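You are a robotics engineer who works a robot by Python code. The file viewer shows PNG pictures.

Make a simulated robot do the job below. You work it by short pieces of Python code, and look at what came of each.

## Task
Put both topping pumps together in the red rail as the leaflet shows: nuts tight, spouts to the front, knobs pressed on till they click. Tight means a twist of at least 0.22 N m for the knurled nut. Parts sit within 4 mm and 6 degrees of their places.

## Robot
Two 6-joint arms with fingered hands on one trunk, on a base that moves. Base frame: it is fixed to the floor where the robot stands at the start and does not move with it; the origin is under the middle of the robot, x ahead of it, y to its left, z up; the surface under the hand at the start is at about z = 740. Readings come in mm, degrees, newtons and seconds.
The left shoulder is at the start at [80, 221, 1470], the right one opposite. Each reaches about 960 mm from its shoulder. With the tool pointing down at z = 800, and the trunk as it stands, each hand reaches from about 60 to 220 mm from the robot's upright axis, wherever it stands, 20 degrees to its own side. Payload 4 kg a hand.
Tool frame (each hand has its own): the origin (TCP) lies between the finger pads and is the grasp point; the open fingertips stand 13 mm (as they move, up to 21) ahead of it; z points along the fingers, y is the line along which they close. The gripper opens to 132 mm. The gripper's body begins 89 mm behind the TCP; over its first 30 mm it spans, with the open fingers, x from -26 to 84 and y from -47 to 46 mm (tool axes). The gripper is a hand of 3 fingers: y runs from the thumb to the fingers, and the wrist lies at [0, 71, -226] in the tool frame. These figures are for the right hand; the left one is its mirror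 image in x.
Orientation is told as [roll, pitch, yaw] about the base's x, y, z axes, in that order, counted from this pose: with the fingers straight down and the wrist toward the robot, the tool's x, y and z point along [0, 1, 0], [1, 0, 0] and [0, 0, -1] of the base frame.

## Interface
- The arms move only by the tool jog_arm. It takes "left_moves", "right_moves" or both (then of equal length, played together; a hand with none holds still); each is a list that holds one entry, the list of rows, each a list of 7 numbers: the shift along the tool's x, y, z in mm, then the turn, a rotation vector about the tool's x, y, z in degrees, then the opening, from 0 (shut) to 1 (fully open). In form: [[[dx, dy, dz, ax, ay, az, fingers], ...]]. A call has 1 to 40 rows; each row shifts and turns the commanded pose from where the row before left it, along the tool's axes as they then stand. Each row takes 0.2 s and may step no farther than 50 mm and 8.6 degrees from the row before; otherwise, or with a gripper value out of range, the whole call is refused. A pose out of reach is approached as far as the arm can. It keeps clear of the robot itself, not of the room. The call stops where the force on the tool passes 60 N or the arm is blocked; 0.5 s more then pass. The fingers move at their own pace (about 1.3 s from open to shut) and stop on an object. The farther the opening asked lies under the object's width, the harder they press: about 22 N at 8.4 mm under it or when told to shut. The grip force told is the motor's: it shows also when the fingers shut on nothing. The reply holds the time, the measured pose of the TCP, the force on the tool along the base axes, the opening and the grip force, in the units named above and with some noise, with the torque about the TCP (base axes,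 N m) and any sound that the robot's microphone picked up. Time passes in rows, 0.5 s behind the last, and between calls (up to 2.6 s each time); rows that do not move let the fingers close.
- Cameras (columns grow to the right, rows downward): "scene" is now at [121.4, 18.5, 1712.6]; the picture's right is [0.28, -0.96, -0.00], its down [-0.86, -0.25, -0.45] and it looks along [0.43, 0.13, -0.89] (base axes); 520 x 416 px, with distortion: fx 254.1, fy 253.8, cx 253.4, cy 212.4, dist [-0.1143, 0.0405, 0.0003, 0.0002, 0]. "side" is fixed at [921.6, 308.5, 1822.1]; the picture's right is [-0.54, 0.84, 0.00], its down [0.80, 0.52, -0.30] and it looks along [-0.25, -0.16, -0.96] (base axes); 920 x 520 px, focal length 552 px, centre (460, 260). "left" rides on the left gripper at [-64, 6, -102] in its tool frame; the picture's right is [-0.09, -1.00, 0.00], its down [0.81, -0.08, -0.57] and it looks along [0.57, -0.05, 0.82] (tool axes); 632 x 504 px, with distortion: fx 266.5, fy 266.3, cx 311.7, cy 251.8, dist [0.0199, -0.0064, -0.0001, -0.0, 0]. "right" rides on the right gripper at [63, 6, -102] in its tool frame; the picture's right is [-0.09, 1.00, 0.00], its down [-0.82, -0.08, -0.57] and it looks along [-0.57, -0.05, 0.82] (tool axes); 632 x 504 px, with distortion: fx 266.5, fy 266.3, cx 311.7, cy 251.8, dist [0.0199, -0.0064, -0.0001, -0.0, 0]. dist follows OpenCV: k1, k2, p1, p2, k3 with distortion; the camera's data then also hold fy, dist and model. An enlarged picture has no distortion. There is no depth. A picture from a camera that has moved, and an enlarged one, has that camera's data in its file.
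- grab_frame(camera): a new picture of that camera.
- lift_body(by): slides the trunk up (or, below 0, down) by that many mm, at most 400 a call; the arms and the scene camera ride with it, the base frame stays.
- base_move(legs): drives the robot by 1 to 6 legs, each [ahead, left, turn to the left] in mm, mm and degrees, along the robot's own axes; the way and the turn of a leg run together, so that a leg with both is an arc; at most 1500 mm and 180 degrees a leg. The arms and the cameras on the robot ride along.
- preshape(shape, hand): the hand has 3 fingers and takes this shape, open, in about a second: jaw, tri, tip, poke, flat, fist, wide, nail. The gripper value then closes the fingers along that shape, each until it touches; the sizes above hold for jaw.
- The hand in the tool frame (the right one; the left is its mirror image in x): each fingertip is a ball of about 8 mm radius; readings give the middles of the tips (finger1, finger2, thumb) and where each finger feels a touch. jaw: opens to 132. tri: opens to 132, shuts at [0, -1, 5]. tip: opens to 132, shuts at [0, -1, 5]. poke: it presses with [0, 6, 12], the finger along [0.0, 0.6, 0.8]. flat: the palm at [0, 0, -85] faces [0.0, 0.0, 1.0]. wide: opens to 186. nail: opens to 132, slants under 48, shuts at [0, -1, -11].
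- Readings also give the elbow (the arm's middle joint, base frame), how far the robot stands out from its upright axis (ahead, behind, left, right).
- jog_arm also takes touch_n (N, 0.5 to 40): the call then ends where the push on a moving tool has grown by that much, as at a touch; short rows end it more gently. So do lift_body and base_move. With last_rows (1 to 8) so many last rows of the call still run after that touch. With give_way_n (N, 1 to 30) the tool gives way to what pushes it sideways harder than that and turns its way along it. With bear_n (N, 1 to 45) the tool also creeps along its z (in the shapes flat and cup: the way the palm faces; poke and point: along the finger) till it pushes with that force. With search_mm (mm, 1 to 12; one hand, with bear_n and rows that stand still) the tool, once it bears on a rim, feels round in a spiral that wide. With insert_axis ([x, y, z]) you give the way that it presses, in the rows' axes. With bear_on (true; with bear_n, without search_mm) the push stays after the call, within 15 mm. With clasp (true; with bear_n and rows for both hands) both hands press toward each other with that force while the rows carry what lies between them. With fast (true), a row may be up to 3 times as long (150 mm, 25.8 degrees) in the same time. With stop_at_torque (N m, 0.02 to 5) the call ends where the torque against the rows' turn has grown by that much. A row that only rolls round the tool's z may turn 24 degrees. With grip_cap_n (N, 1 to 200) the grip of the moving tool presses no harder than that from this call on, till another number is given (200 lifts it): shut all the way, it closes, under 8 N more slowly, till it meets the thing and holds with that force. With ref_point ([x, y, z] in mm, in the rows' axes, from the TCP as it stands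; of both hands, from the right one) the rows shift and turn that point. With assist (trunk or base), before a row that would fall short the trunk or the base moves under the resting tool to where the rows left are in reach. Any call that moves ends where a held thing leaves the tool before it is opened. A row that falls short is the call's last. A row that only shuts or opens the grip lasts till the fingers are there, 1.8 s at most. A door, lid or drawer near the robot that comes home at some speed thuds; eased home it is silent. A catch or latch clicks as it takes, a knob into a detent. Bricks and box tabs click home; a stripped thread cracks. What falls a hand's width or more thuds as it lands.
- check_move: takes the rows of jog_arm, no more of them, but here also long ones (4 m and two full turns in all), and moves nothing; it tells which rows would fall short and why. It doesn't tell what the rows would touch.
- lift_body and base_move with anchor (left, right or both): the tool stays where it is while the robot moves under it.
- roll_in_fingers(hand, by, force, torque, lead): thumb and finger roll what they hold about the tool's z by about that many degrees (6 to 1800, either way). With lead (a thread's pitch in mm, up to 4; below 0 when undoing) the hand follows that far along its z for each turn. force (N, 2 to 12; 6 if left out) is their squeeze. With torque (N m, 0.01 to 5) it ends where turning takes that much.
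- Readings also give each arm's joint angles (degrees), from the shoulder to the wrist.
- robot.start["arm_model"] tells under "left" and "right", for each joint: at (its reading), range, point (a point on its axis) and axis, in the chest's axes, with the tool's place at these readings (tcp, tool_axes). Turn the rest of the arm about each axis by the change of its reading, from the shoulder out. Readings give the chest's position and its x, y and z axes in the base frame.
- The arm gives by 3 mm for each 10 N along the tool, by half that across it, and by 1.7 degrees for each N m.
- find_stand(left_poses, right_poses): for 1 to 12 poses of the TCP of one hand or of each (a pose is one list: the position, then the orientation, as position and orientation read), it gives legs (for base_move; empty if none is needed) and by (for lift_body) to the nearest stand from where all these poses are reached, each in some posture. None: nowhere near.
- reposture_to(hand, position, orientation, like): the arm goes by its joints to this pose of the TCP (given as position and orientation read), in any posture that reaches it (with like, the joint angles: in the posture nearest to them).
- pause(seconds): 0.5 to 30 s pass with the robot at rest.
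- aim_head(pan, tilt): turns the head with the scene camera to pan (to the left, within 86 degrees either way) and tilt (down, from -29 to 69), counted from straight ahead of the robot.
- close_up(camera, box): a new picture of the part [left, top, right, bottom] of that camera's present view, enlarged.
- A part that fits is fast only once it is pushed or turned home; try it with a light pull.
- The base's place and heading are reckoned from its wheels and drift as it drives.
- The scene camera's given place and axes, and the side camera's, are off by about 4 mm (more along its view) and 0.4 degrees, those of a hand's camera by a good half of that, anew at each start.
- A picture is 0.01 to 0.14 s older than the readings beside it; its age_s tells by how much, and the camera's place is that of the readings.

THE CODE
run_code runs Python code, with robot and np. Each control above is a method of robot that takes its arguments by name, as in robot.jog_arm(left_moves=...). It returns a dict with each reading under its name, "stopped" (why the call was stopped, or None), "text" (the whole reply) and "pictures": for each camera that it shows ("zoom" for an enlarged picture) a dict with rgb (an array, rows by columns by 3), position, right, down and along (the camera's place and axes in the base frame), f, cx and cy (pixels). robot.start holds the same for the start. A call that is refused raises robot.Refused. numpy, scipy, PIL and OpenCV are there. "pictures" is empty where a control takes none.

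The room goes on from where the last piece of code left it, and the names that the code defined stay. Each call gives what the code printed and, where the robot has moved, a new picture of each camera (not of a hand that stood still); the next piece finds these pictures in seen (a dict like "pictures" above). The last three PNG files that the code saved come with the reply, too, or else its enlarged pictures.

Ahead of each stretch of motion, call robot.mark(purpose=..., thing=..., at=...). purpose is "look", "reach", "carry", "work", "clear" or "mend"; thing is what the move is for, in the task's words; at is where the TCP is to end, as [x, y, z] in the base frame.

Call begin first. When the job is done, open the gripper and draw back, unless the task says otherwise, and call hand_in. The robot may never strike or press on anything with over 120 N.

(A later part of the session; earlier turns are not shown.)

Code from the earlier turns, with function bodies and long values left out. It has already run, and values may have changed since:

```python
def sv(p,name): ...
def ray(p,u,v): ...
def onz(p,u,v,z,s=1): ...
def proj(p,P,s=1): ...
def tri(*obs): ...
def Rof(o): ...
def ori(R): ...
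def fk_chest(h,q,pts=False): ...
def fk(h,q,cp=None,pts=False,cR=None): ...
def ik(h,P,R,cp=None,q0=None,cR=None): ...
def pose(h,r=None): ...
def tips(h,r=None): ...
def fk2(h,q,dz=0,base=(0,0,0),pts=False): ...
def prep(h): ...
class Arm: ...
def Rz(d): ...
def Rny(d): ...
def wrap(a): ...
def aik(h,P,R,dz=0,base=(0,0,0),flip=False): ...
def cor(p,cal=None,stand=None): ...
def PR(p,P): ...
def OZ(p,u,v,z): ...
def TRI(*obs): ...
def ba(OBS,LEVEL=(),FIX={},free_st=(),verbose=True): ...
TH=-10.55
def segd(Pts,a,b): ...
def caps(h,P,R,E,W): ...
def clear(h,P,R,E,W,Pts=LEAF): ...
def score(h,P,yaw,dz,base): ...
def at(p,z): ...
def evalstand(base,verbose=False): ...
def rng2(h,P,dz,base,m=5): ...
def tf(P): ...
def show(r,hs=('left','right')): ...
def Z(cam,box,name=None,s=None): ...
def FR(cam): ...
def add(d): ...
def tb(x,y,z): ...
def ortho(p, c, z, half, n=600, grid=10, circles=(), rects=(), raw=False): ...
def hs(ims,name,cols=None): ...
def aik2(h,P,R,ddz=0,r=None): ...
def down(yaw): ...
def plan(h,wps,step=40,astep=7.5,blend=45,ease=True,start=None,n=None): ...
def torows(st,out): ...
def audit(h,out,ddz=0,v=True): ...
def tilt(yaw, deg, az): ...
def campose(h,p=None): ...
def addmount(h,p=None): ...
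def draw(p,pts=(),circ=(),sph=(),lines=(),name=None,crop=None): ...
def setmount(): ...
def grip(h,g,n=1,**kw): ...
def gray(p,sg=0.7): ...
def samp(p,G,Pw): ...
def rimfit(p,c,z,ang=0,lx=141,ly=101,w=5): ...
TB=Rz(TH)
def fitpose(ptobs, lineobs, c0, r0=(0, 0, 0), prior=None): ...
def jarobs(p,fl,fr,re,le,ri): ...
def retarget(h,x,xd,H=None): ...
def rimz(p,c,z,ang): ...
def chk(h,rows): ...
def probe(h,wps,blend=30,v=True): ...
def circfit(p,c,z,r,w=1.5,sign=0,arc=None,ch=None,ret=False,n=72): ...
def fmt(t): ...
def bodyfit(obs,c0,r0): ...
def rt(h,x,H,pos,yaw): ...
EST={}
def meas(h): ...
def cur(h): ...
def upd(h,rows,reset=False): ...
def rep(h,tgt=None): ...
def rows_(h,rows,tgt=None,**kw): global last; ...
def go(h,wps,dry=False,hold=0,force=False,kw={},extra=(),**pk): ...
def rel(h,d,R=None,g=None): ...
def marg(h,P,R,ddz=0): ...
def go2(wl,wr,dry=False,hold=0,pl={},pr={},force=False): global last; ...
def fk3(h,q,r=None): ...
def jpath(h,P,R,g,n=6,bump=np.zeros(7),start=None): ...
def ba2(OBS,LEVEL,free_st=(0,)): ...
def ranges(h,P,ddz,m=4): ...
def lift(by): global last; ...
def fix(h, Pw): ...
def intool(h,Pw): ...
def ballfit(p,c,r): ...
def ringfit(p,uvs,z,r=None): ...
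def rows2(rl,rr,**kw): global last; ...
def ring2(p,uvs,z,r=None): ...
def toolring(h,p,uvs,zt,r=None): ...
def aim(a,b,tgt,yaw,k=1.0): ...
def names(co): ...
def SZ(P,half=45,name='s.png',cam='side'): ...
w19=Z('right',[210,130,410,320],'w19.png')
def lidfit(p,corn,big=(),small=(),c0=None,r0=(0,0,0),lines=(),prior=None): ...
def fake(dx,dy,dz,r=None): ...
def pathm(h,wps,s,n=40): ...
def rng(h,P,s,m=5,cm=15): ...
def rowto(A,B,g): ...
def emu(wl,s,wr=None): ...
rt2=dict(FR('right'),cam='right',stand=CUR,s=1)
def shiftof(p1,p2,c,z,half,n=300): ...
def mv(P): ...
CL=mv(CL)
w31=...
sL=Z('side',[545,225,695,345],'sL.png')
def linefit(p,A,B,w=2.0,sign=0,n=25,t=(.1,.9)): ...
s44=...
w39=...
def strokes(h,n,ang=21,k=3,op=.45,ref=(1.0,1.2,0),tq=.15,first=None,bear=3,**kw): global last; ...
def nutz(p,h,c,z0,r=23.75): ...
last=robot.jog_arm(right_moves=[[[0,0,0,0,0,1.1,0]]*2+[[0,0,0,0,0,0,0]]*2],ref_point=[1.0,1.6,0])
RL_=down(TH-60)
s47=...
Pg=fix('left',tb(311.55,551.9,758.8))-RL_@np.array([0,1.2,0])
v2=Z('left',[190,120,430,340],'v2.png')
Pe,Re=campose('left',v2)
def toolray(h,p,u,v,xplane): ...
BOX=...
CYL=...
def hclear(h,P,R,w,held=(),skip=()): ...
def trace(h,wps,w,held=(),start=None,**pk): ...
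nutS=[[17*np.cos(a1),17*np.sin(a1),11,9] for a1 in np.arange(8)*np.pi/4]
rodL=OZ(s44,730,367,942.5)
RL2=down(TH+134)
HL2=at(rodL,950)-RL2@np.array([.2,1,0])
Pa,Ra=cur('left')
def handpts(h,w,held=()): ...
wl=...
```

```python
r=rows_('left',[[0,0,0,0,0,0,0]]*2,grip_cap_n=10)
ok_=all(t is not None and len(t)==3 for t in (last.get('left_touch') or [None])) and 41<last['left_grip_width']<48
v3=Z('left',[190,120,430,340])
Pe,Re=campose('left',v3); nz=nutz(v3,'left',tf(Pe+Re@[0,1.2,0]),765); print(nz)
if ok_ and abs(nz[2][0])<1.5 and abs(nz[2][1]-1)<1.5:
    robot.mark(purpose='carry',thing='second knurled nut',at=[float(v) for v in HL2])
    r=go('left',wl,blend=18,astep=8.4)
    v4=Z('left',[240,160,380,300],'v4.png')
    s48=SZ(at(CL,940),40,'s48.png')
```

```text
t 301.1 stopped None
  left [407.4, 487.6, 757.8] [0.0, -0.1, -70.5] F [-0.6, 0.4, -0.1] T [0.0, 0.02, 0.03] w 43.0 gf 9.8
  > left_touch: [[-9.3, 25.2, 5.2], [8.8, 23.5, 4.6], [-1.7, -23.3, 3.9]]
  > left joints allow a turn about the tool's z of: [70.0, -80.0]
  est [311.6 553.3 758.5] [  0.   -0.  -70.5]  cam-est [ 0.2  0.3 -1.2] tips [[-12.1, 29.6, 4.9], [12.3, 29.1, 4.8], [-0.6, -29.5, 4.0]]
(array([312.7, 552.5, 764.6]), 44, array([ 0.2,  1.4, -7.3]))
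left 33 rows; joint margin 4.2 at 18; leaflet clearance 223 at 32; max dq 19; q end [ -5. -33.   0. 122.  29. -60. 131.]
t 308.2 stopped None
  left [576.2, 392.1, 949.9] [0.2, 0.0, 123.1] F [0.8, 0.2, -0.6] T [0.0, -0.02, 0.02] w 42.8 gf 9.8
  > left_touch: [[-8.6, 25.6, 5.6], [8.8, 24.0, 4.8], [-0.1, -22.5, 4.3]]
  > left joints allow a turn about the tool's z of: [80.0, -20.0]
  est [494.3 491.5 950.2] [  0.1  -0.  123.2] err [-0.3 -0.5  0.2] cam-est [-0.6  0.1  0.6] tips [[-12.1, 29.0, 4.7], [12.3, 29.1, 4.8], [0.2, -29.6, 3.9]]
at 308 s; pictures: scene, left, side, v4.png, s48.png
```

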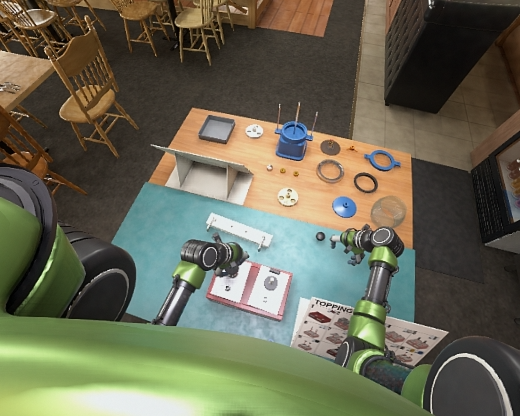

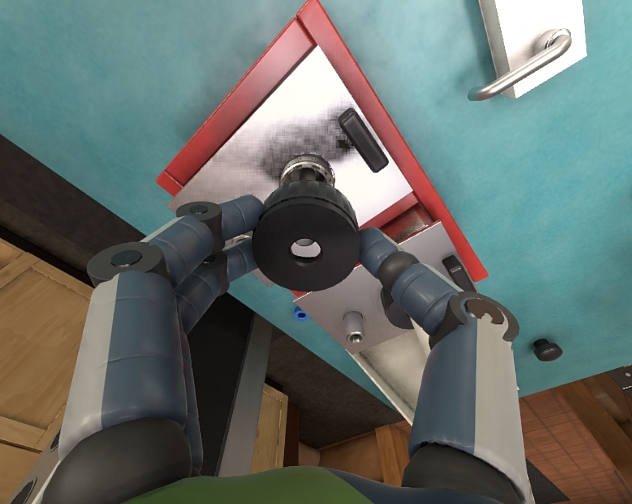

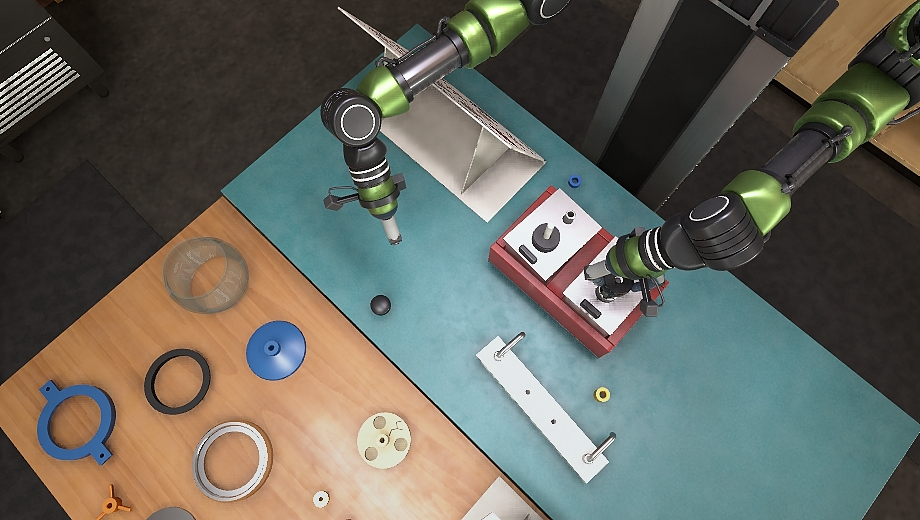

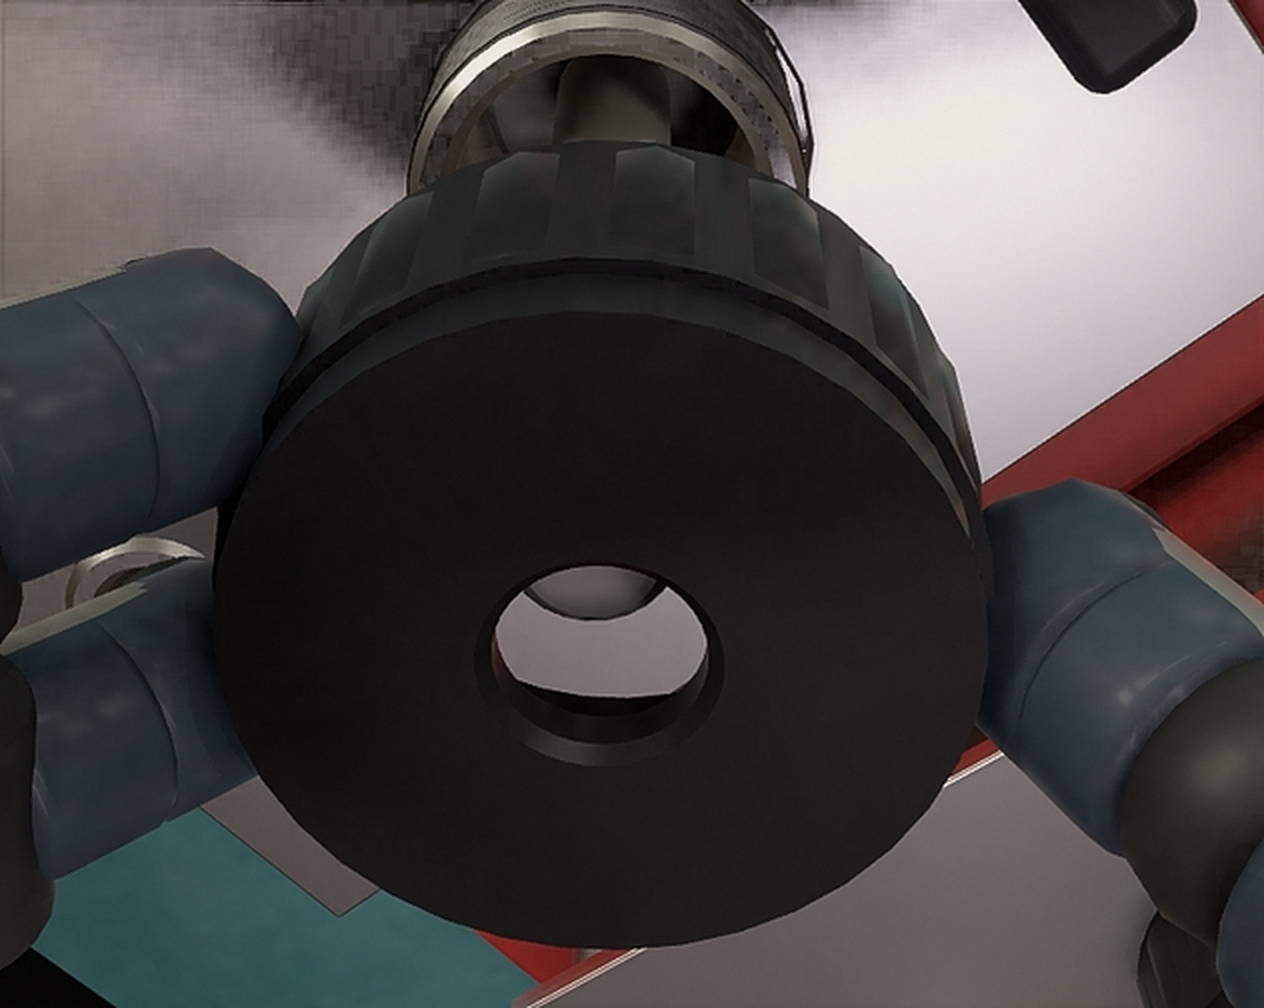

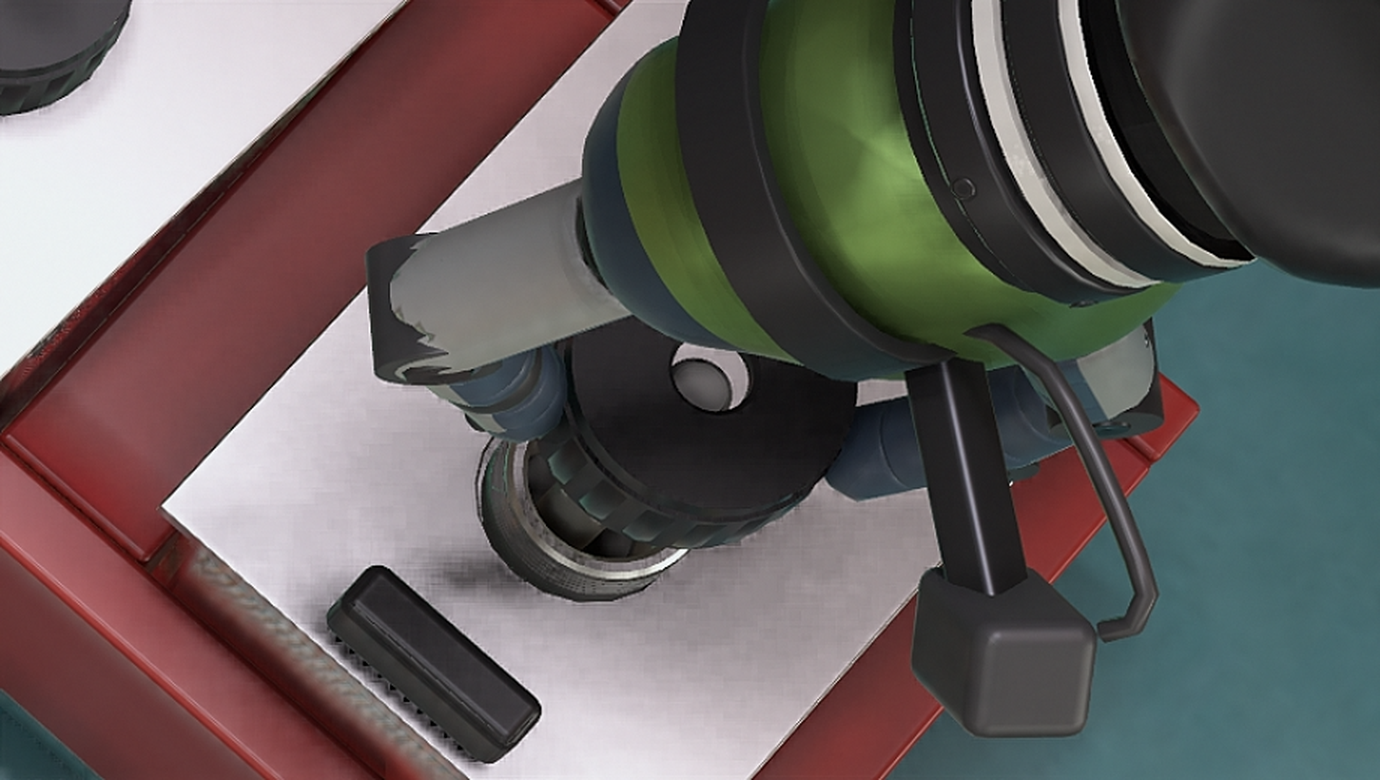

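```python
Pc_,Rc_=campose('left',v4); print(tf(Pc_))
hole=[(475,662),(725,662),(600,560),(600,766),(512,589),(688,589),(512,735),(688,735)]
print('hole',toolring('left',v4,hole,-7.3))
top=[(215,620),(990,620),(602,311),(605,950),(300,412),(900,412),(300,835),(905,835)]
print('top',toolring('left',v4,top,-7.3))
rodp=[(524,591),(548,609),(597,621),(645,607),(666,588)]
for z_ in (7.5,9): print('rod',toolring('left',v4,rodp,z_,5.9))
nk_=[(441,170),(475,100),(540,62),(615,50),(700,72),(755,120),(777,175)]
print('neck',toolring('left',v4,nk_,Pc_[2]-885.8),toolring('left',v4,nk_,Pc_[2]-885.8,15.7))
# nut tilt: bottom rim arc
print('bottom',toolring('left',v4,[(305,296),(345,245),(400,203),(480,165),(605,140),(750,177),(830,210),(905,280),(955,370)],17.9,25))
print('side: hole',circfit(s48,tf(CL),957.7,7.7,1.5,arc=(-100,110)),'nut',circfit(s48,tf(CL),957.7,23.75,1.2,arc=(-70,100)), 'rod',tf(rodL))
```

```text
[493.8 491.6 950.8]
hole (array([-0.4,  1.8, -7.3]), np.float64(7.7))
top (array([-0.5,  1.7, -7.3]), np.float64(23.9))
rod (array([0.3, 2.5, 7.5]), np.float64(12.0))
rod (array([1.3, 2.5, 9. ]), np.float64(12.0))
neck (array([ 0.5,  2.4, 65. ]), np.float64(16.16)) (array([-0.1,  2.4, 65. ]), np.float64(12.0))
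bottom (array([ 0.6,  1.3, 17.9]), np.float64(12.0))
side: hole (array([495.2, 492. ]), np.float64(6.6730694658757335), 62) nut (array([494.3, 492.3]), np.float64(24.18151209518003), 48) rod [493.8 492.6 942.5]
at 308 s; pictures: none, as the robot has not moved
```

```python
Pe,Re=cur('left')
P1=Pe+Re@np.array([.6,.65,4]); P2=Pe+Re@np.array([.5,.7,30]); P3=Pe+Re@np.array([.4,.7,64])
robot.mark(purpose='carry',thing='second knurled nut',at=[float(v) for v in at(P3,892)])
r=go('left',[(P1,Re,0),(P2,Re,0),(P3,Re,0)],step=7,blend=2,kw=dict(touch_n=2.5))
Pe,Re=cur('left')
v5=Z('left',[190,120,430,340],'v5.png')
print(nutz(v5,'left',tf(Pe+Re@[0,1.8,0]),899))
print(chk('left',[[0,0,0,0,0,24,0]]*3))
for y in (134,100,62): print(y,hclear('left',at(Pe,886),down(TH+y),57,skip=(3,4)))
```

```text
left 11 rows; joint margin 25.1 at 0; leaflet clearance 223 at 1; max dq 1; q end [ -5. -31.   0. 111.  33. -52. 125.]
t 311.4 stopped stopped in row 11 (left hand): the force on the tool changed by as much as was asked; the commanded pose now lies on the row's line, as far along as the tool got
  left [575.6, 394.6, 892.7] [0.3, 0.0, 123.1] F [-0.1, 1.2, 1.1] T [-0.01, -0.02, 0.03] w 41.3 gf 9.5
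  > left_touch: [[-9.3, 23.9, 5.3], [8.2, 23.6, 5.3], [1.0, -22.7, 4.0]]
  > left joints allow a turn about the tool's z of: [90.0, -20.0]
  > stopped in row 11 (left hand): the force on the tool changed by as much as was asked; the commanded pose now lies on the row's line, as far along as the tool got
  est [492.4 493.2 893.2] [  0.3  -0.  123.1] err [-1.   1.6  6.9] cam-est [-1.2 -0.1  0.5] tips [[-11.8, 27.5, 5.2], [12.3, 28.2, 5.2], [-0.2, -30.3, 3.9]]
(array([490.9, 494. , 900.7]), 52, array([-0.4,  0.8, -7. ]))
(True, 'every row is in reach')
134 (2, 'box2')
100 (2, 'box2')
62 (2, 'box2')
at 311 s; pictures: scene, left, side, v5.png
```

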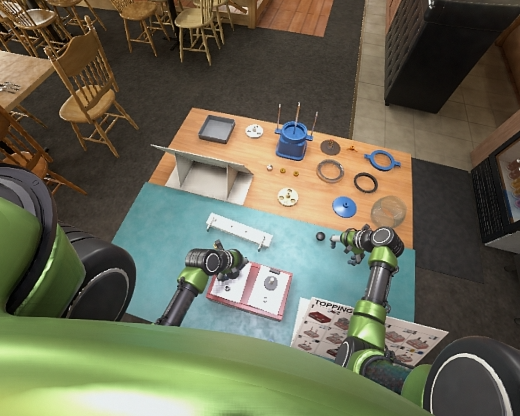

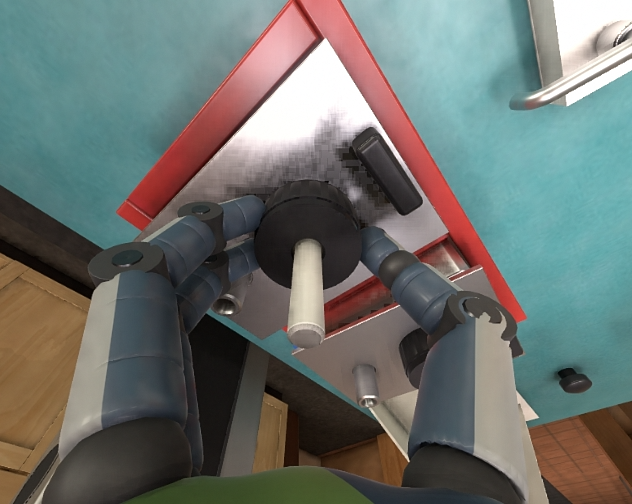

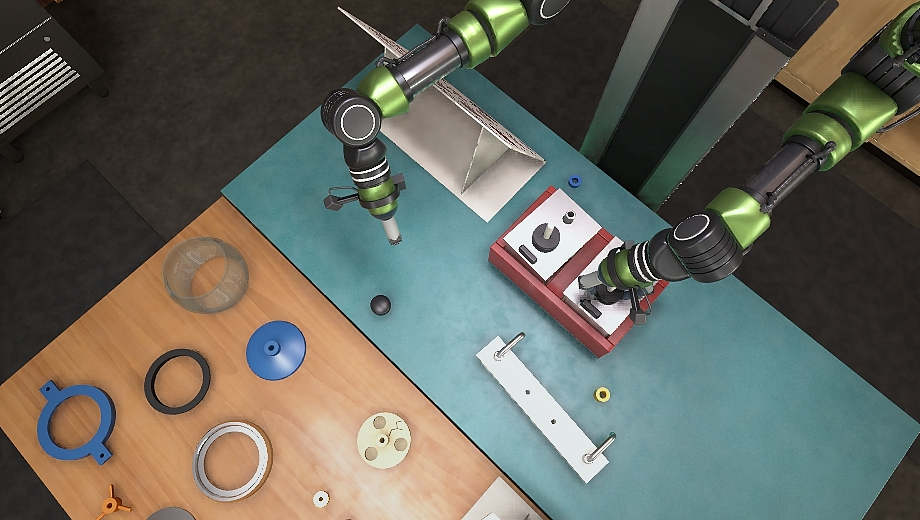

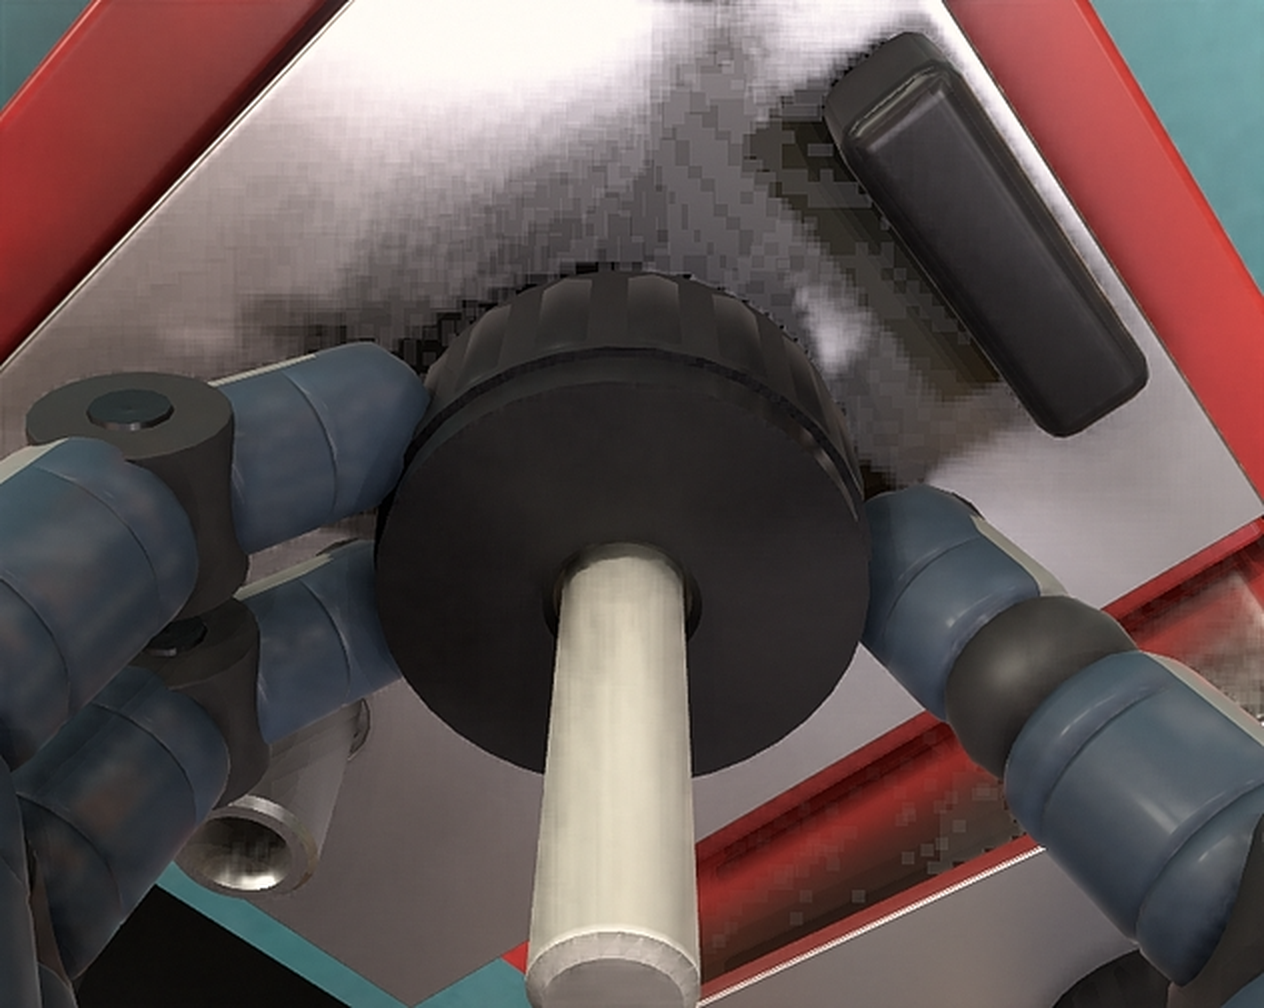

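```python
robot.mark(purpose='work',thing='second knurled nut',at=[float(v) for v in at(Pe,887)])
op=.44; tn=[[0,0,0,0,0,23.8,0]]*3; bk=[[0,0,0,0,0,0,op]]+[[0,0,0,0,0,-23.8,op]]*3+[[0,0,0,0,0,0,0]]
last=robot.jog_arm(left_moves=[tn+(bk+tn)*3],bear_n=3.5,stop_at_torque=.15,ref_point=[-.2,1.1,0]); EST['left']=meas('left'); rep('left',None)
v6=Z('left',[190,120,430,340],'v6.png')
Pe,Re=campose('left',v6); print(nutz(v6,'left',tf(Pe+Re@[0,1.2,0]),898.5))
```

```text
t 324.1 stopped None
  left [575.1, 393.3, 890.1] [0.1, 0.0, 51.9] F [-0.9, 1.4, 4.0] T [0.04, -0.02, 0.03] w 42.4 gf 9.7
  > left_touch: [[-9.3, 24.1, 5.0], [9.0, 24.3, 5.0], [-0.5, -23.7, 3.0]]
  > left joints allow a turn about the tool's z of: [20.0, -90.0]
  est [492.  492.  890.4] [ 0.1 -0.1 51.9]  cam-est [-1.3  0.   0.3] tips [[-11.2, 29.6, 4.9], [11.9, 28.9, 5.5], [0.2, -30.5, 3.3]]
(array([492. , 492.3, 898.7]), 45, array([-1. ,  0.9, -7.9]))
at 324 s; pictures: scene, left, side, v6.png
```

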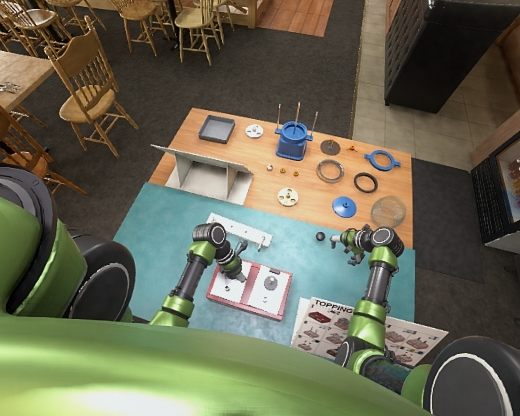

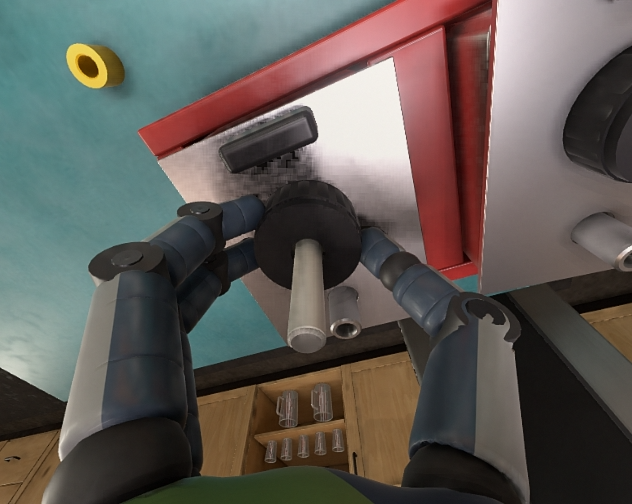

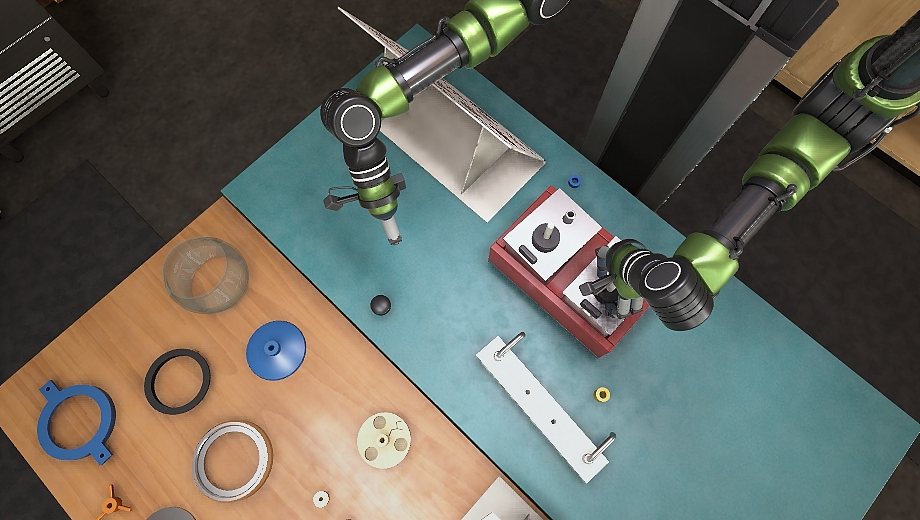

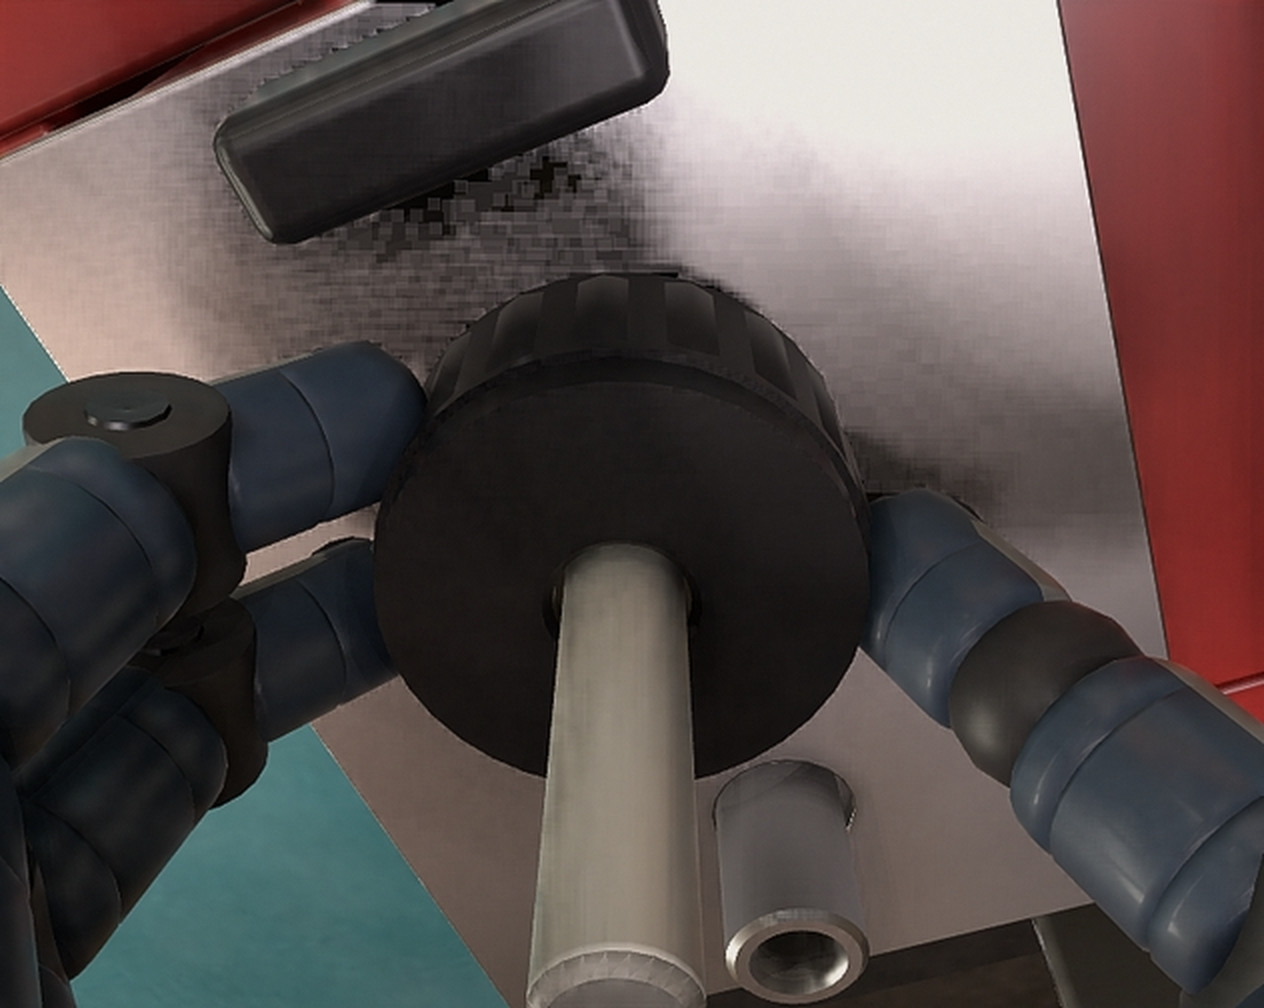

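```python
r=strokes('left',5,ang=23.8,op=.44,ref=(-.4,1.0,0),bear=None)
Pe,Re=campose('left'); v7=Z('left',[190,120,430,340]); print(nutz(v7,'left',tf(Pe+Re@[0,1.2,0]),896.8))
if not last['stopped'] and abs(last['left_force'][2])<5:
    dz_=float(np.clip(meas('left')[0][2]-887.5,0,2))
    r=strokes('left',4,ang=23.8,op=.44,ref=(-.4,1.0,0),bear=None,first=(0,0,dz_))
    v8=Z('left',[190,120,430,340],'v8.png'); Pe,Re=campose('left',v8); print(nutz(v8,'left',tf(Pe+Re@[0,1.2,0]),895.3))
```

```text
t 343.2 stopped None
  left [573.2, 393.5, 888.5] [0.1, 0.0, 51.9] F [-0.4, 1.1, -0.6] T [0.01, -0.02, 0.09] w 42.7 gf 10.0
  > left_touch: [[-10.1, 24.1, 5.5], [9.7, 24.1, 5.1], [-0.4, -23.3, 3.9]]
  > left joints allow a turn about the tool's z of: [20.0, -90.0]
  est [491.4 491.7 888.1] [ 0.1 -0.  51.9]  cam-est [-0.1 -0.1 -0.4] tips [[-11.2, 29.6, 4.9], [11.9, 28.9, 5.5], [0.2, -29.9, 4.4]]
(array([493.6, 492.1, 895.1]), 45, array([-1.8,  1.5, -7.5]))
t 357.3 stopped None
  left [573.9, 394.6, 888.1] [0.0, 0.0, 51.9] F [0.2, 0.9, 0.6] T [0.03, -0.01, 0.02] w 42.3 gf 10.1
  > left_touch: [[-9.3, 23.9, 5.4], [9.2, 22.8, 5.2], [-1.2, -24.4, 4.2]]
  > left joints allow a turn about the tool's z of: [20.0, -90.0]
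  est [492.4 492.6 887.9] [-0.1 -0.1 51.9]  cam-est [ 0.4 -0.4 -0.2] tips [[-11.2, 29.6, 4.9], [11.9, 28.9, 5.5], [0.2, -29.9, 4.4]]
(array([495.8, 491.9, 895. ]), 42, array([-2.8,  1.2, -7.3]))
at 357 s; pictures: scene, side, v8.png
```

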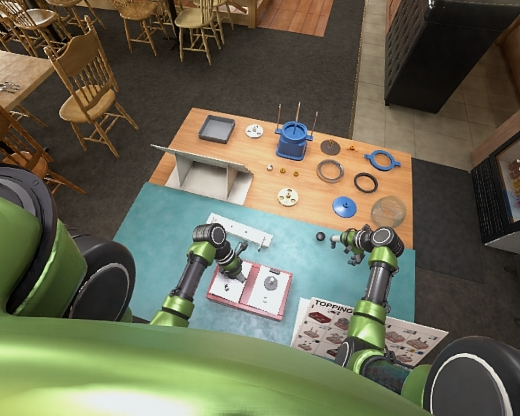

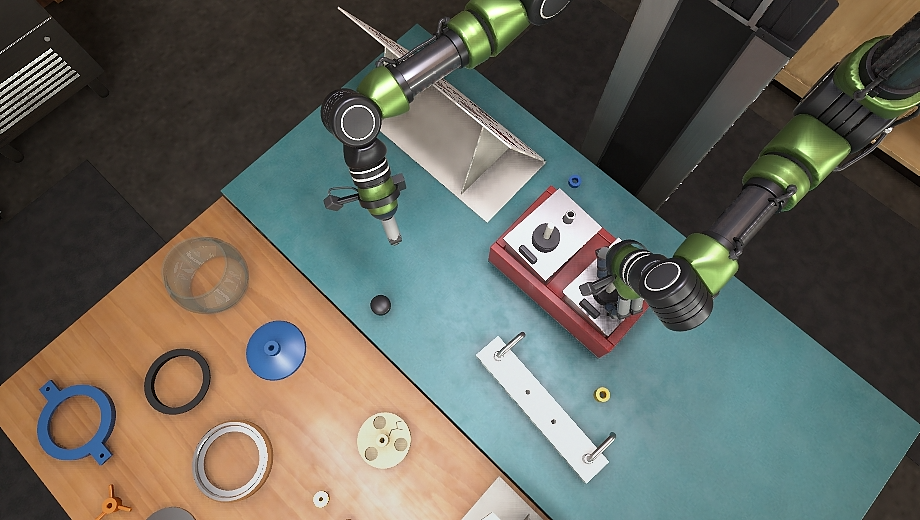

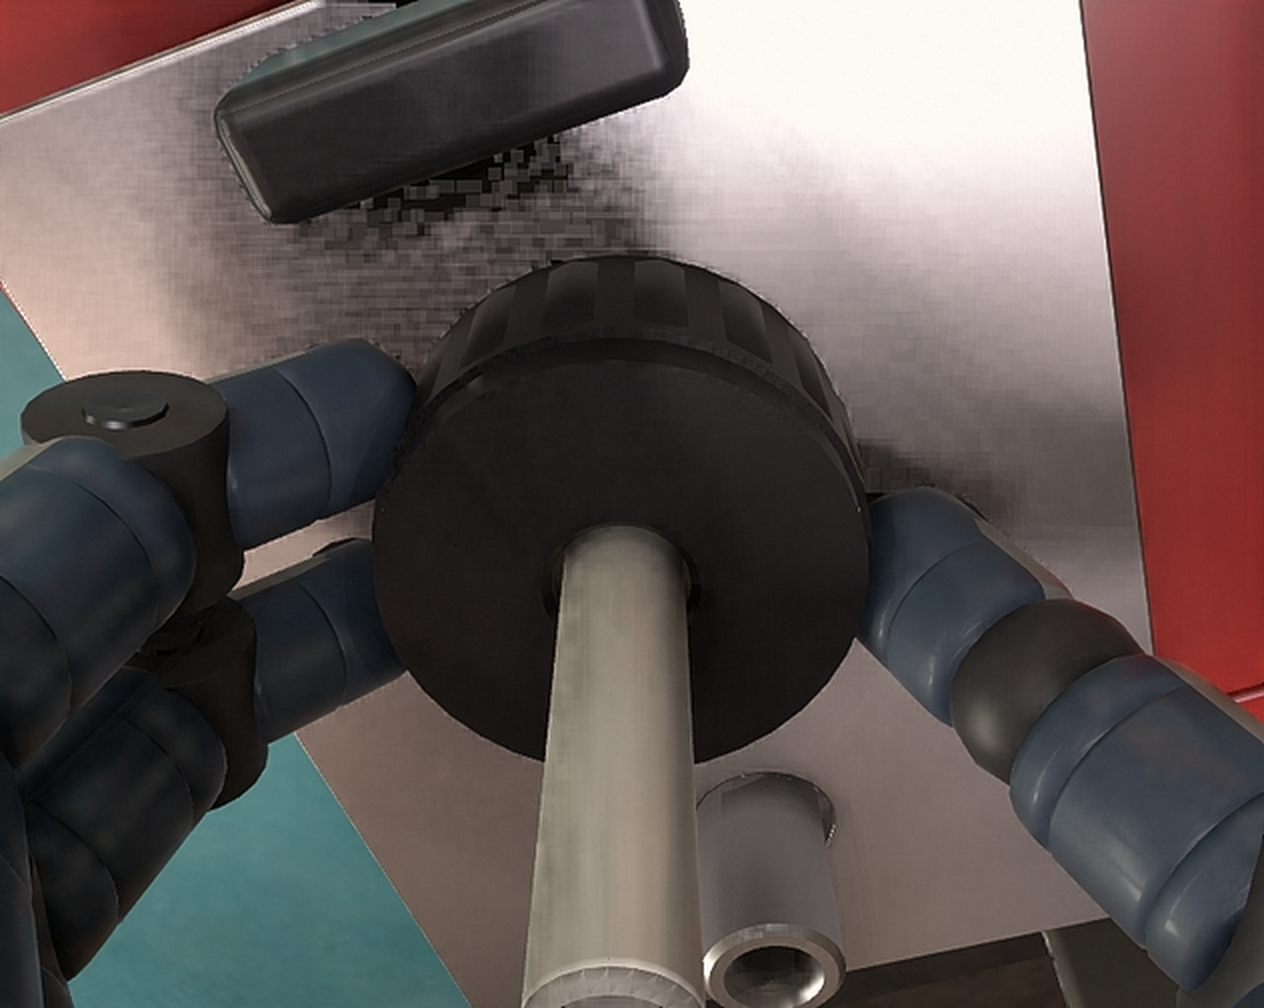

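```python
fx=Rz(71.4)@np.array([-2.2,0,.7])
r=strokes('left',4,ang=23.8,op=.44,ref=(-.3,1.1,0),bear=None,first=fx)
v9=Z('left',[190,120,430,340],'v9.png'); Pe,Re=campose('left',v9); print(nutz(v9,'left',tf(Pe+Re@[0,1.2,0]),894))
```

```text
t 371.7 stopped stopped in row 33 (left hand): the torque grew by the amount asked; the commanded pose is now the measured one
  left [573.2, 391.4, 887.7] [0.0, -0.8, 84.6] F [-2.7, 1.6, 1.1] T [0.05, 0.06, -0.41] w 41.8 gf 9.6
  > left_touch: [[-10.3, 26.2, 5.0], [7.1, 19.8, 5.7], [-1.5, -22.8, 3.8]]
  > left joints allow a turn about the tool's z of: [60.0, -60.0]
  > stopped in row 33 (left hand): the torque grew by the amount asked; the commanded pose is now the measured one
  est [491.5 490.3 887.3] [ 0.  -0.8 84.7]  cam-est [-0.4  0.5 -0.4] tips [[-12.2, 31.7, 5.4], [10.4, 26.0, 4.1], [-0.2, -29.3, 3.1]]
(array([485.6, 491.6, 888.8]), 16, array([ 5.4,  1.3, -2. ]))
at 372 s; pictures: scene, left, side, v9.png
```

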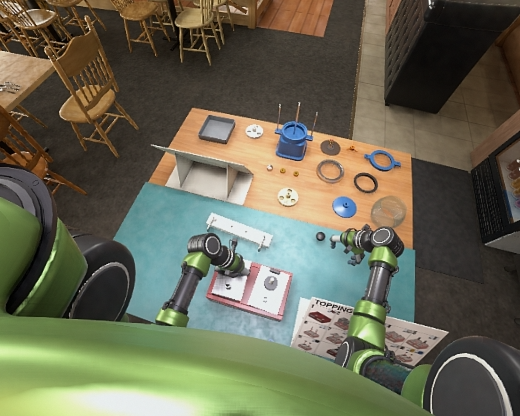

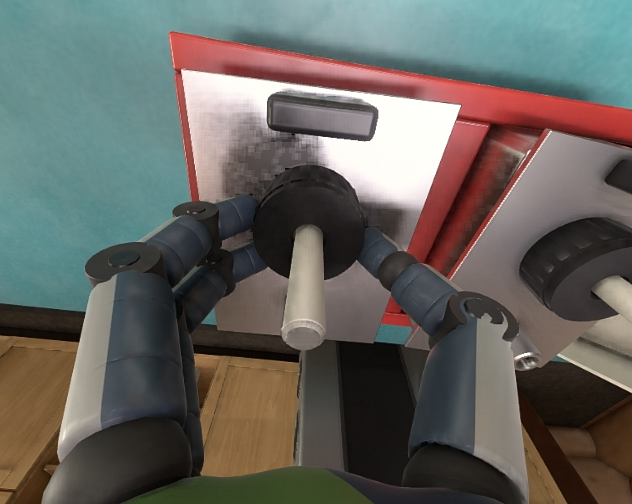

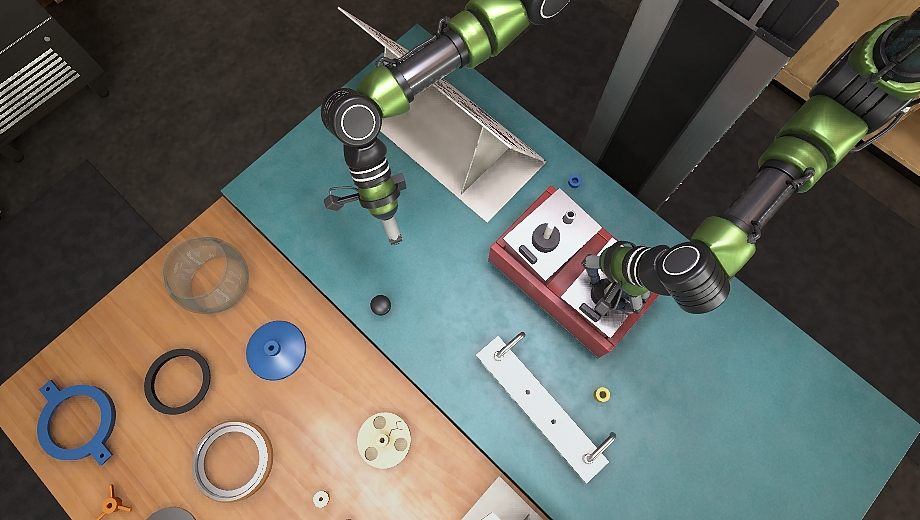

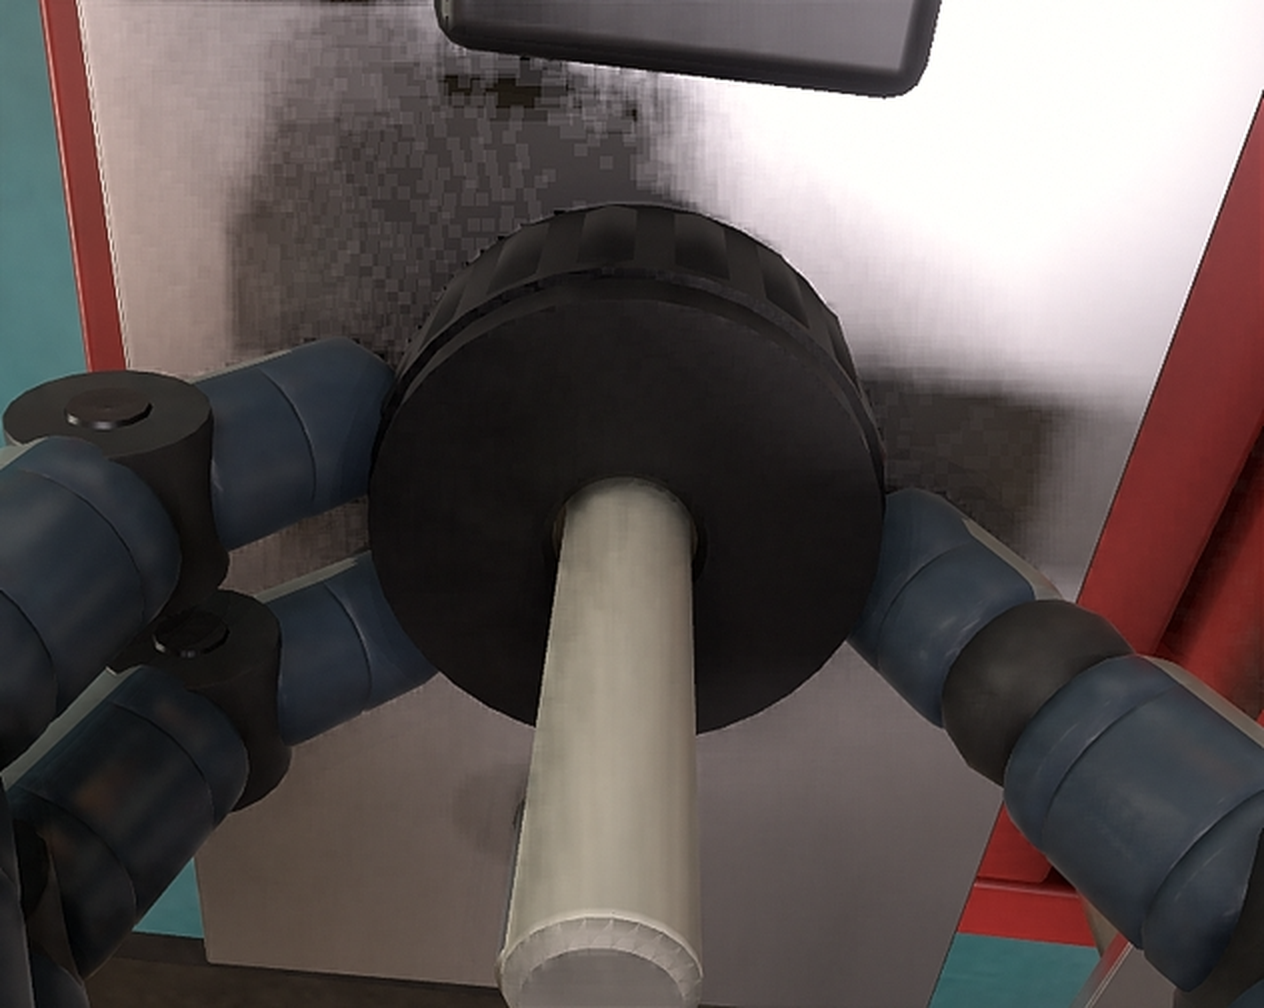

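```python
print(last['text'])
s49=Z('side',[520,215,700,365],'s49.png')
top=[(370,520),(885,520),(628,300),(440,370),(815,370),(440,672),(815,672),(535,727),(700,733)]
for z_ in (-6,-7.5,-9): print(toolring('left',v9,top,z_))
```

```text
t: 371.7
left_position: [573.2, 391.4, 887.7]
left_orientation: [0.0, -0.8, 84.6]
left_force: [-2.7, 1.6, 1.1]
left_torque: [0.05, 0.06, -0.41]
left_grip_width: 41.8
left_gripper_force: 9.6
left_shape: jaw
left_fingertips: [[-12.2, 31.7, 5.4], [10.4, 26.0, 4.1], [-0.2, -29.3, 3.1]]
left_touch: [[-10.3, 26.2, 5.0], [7.1, 19.8, 5.7], [-1.5, -22.8, 3.8]]
left_joint angles: [0.1, -25.4, 0.0, 107.5, 39.6, -80.6, 89.0]
left_elbow: [251.3, 518.7, 1201.7]
right_position: [677.2, -5.6, 901.1]
right_orientation: [0.0, 0.4, -125.9]
right_force: [-1.3, 0.5, 0.3]
right_torque: [0.04, -0.01, 0.0]
right_grip_width: 65.5
right_gripper_force: 0.1
right_shape: tip
right_fingertips: [[12.0, 40.9, 5.5], [-11.3, 40.1, 5.3], [-0.1, -41.7, 3.1]]
right_joint angles: [9.9, -2.3, 0.0, 90.2, 39.6, -78.5, 100.3]
right_elbow: [317.1, 58.4, 1176.7]
left joints allow a turn about the tool's z of: [60.0, -60.0]
trunk travel left (down, up): [-806.0, 34.0]
robot x, y, heading: [258.0, 296.1, -10.7]
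stands out: [551.0, 290.0, 292.0, 347.0]
chest position: [256.4, 294.9, 1553.4]
chest axes: [[0.9826, -0.1859, -0.0001], [0.1859, 0.9826, 0.0002], [0.0001, -0.0002, 1.0]]
head pan, tilt: [16.1, 62.5]
stopped in row 33 (left hand): the torque grew by the amount asked; the commanded pose is now the measured one
(array([-6.5,  0.9, -6. ]), np.float64(24.21))
(array([-7.4,  0.9, -7.5]), np.float64(23.84))
(array([-8.4,  1. , -9. ]), np.float64(23.47))
at 372 s; pictures: s49.png
```

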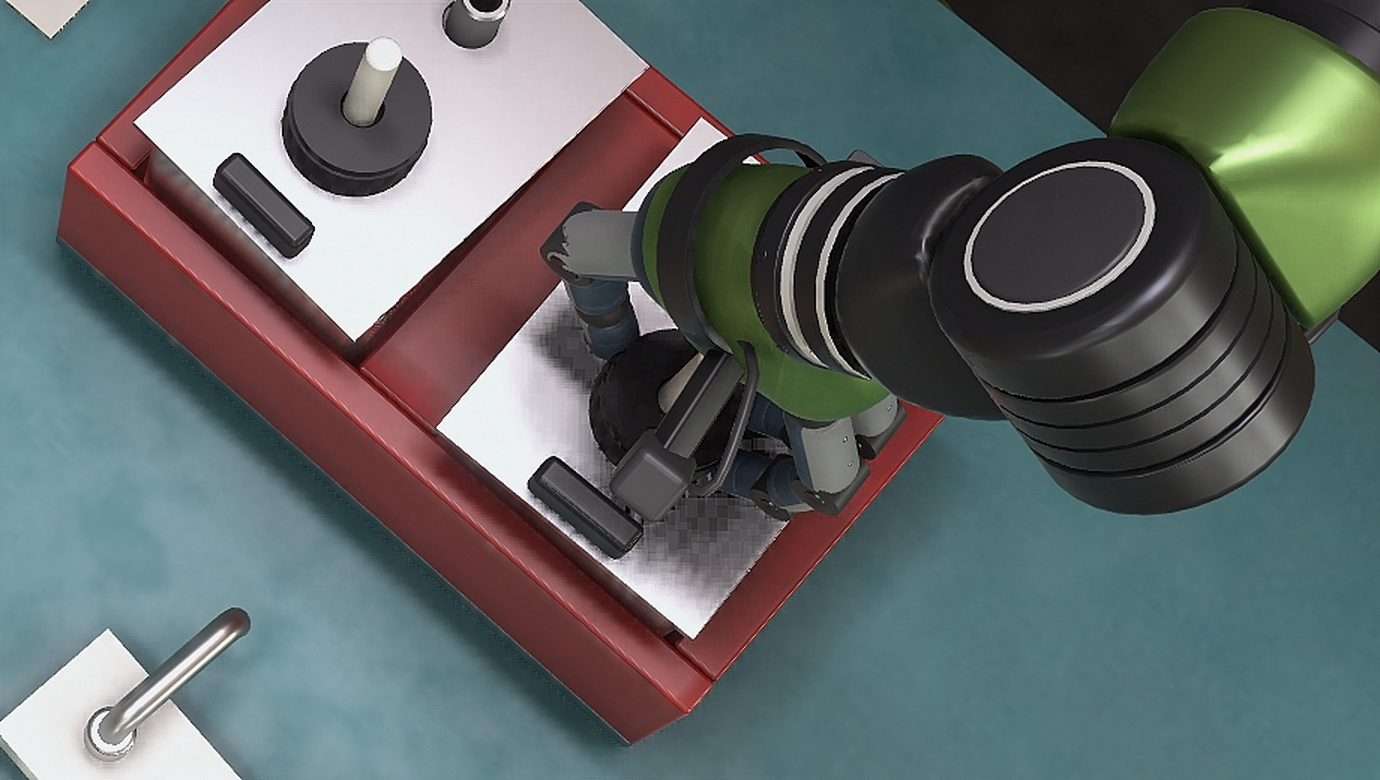

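```python
c3=[tf(OZ(s49,u,v,867.7)) for u,v in ((437,428),(693,639),(701,118))]; print(c3)
print('lid L centre',(c3[1]+c3[2])/2,'yaw',np.degrees(np.arctan2(*(c3[0]-c3[2])[1::-1])),np.degrees(np.arctan2(*(c3[1]-c3[0])[1::-1]))-90)
c3=[tf(OZ(s49,u,v,867.7)) for u,v in ((134,123),(354,340),(648,69))]
print('lid R centre',(c3[0]+c3[2])/2,'yaw',np.degrees(np.arctan2(*(c3[1]-c3[2])[1::-1])))
print('rail',tf(OZ(s49,70,167,834)),tf(OZ(s49,688,714,834)),' before', tf(OZ(sL,655,779,834)),tf(OZ(s47,210,487,834)))
print('nut',circfit(s49,(497,492),893.7,23.75,3,arc=(-130,-20)))
ref_=dict(FR('side'),cam='side',stand=0,s=1)
hs([ortho(s49,(480,425),834,170,700,grid=20),ortho(sL,(480,425),834,170,700,grid=20)],'d2.png')
```

```text
[array([555.1, 439.8, 867.7]), array([552.4, 548.7, 867.7]), array([404.9, 435.7, 867.7])]
lid L centre [478.6 492.2 867.7] yaw 1.5410652618336496 1.4019020550591108
lid R centre [473.1 350.4 867.7] yaw -4.505191265435164
rail [560.8 278.4 834. ] [563.5 566.4 834. ]  before [546.9 564.6 834. ] [561.1 278.3 834. ]
nut (array([501. , 493.9]), np.float64(25.228153626600996), 35)
at 372 s; pictures: d2.png
```

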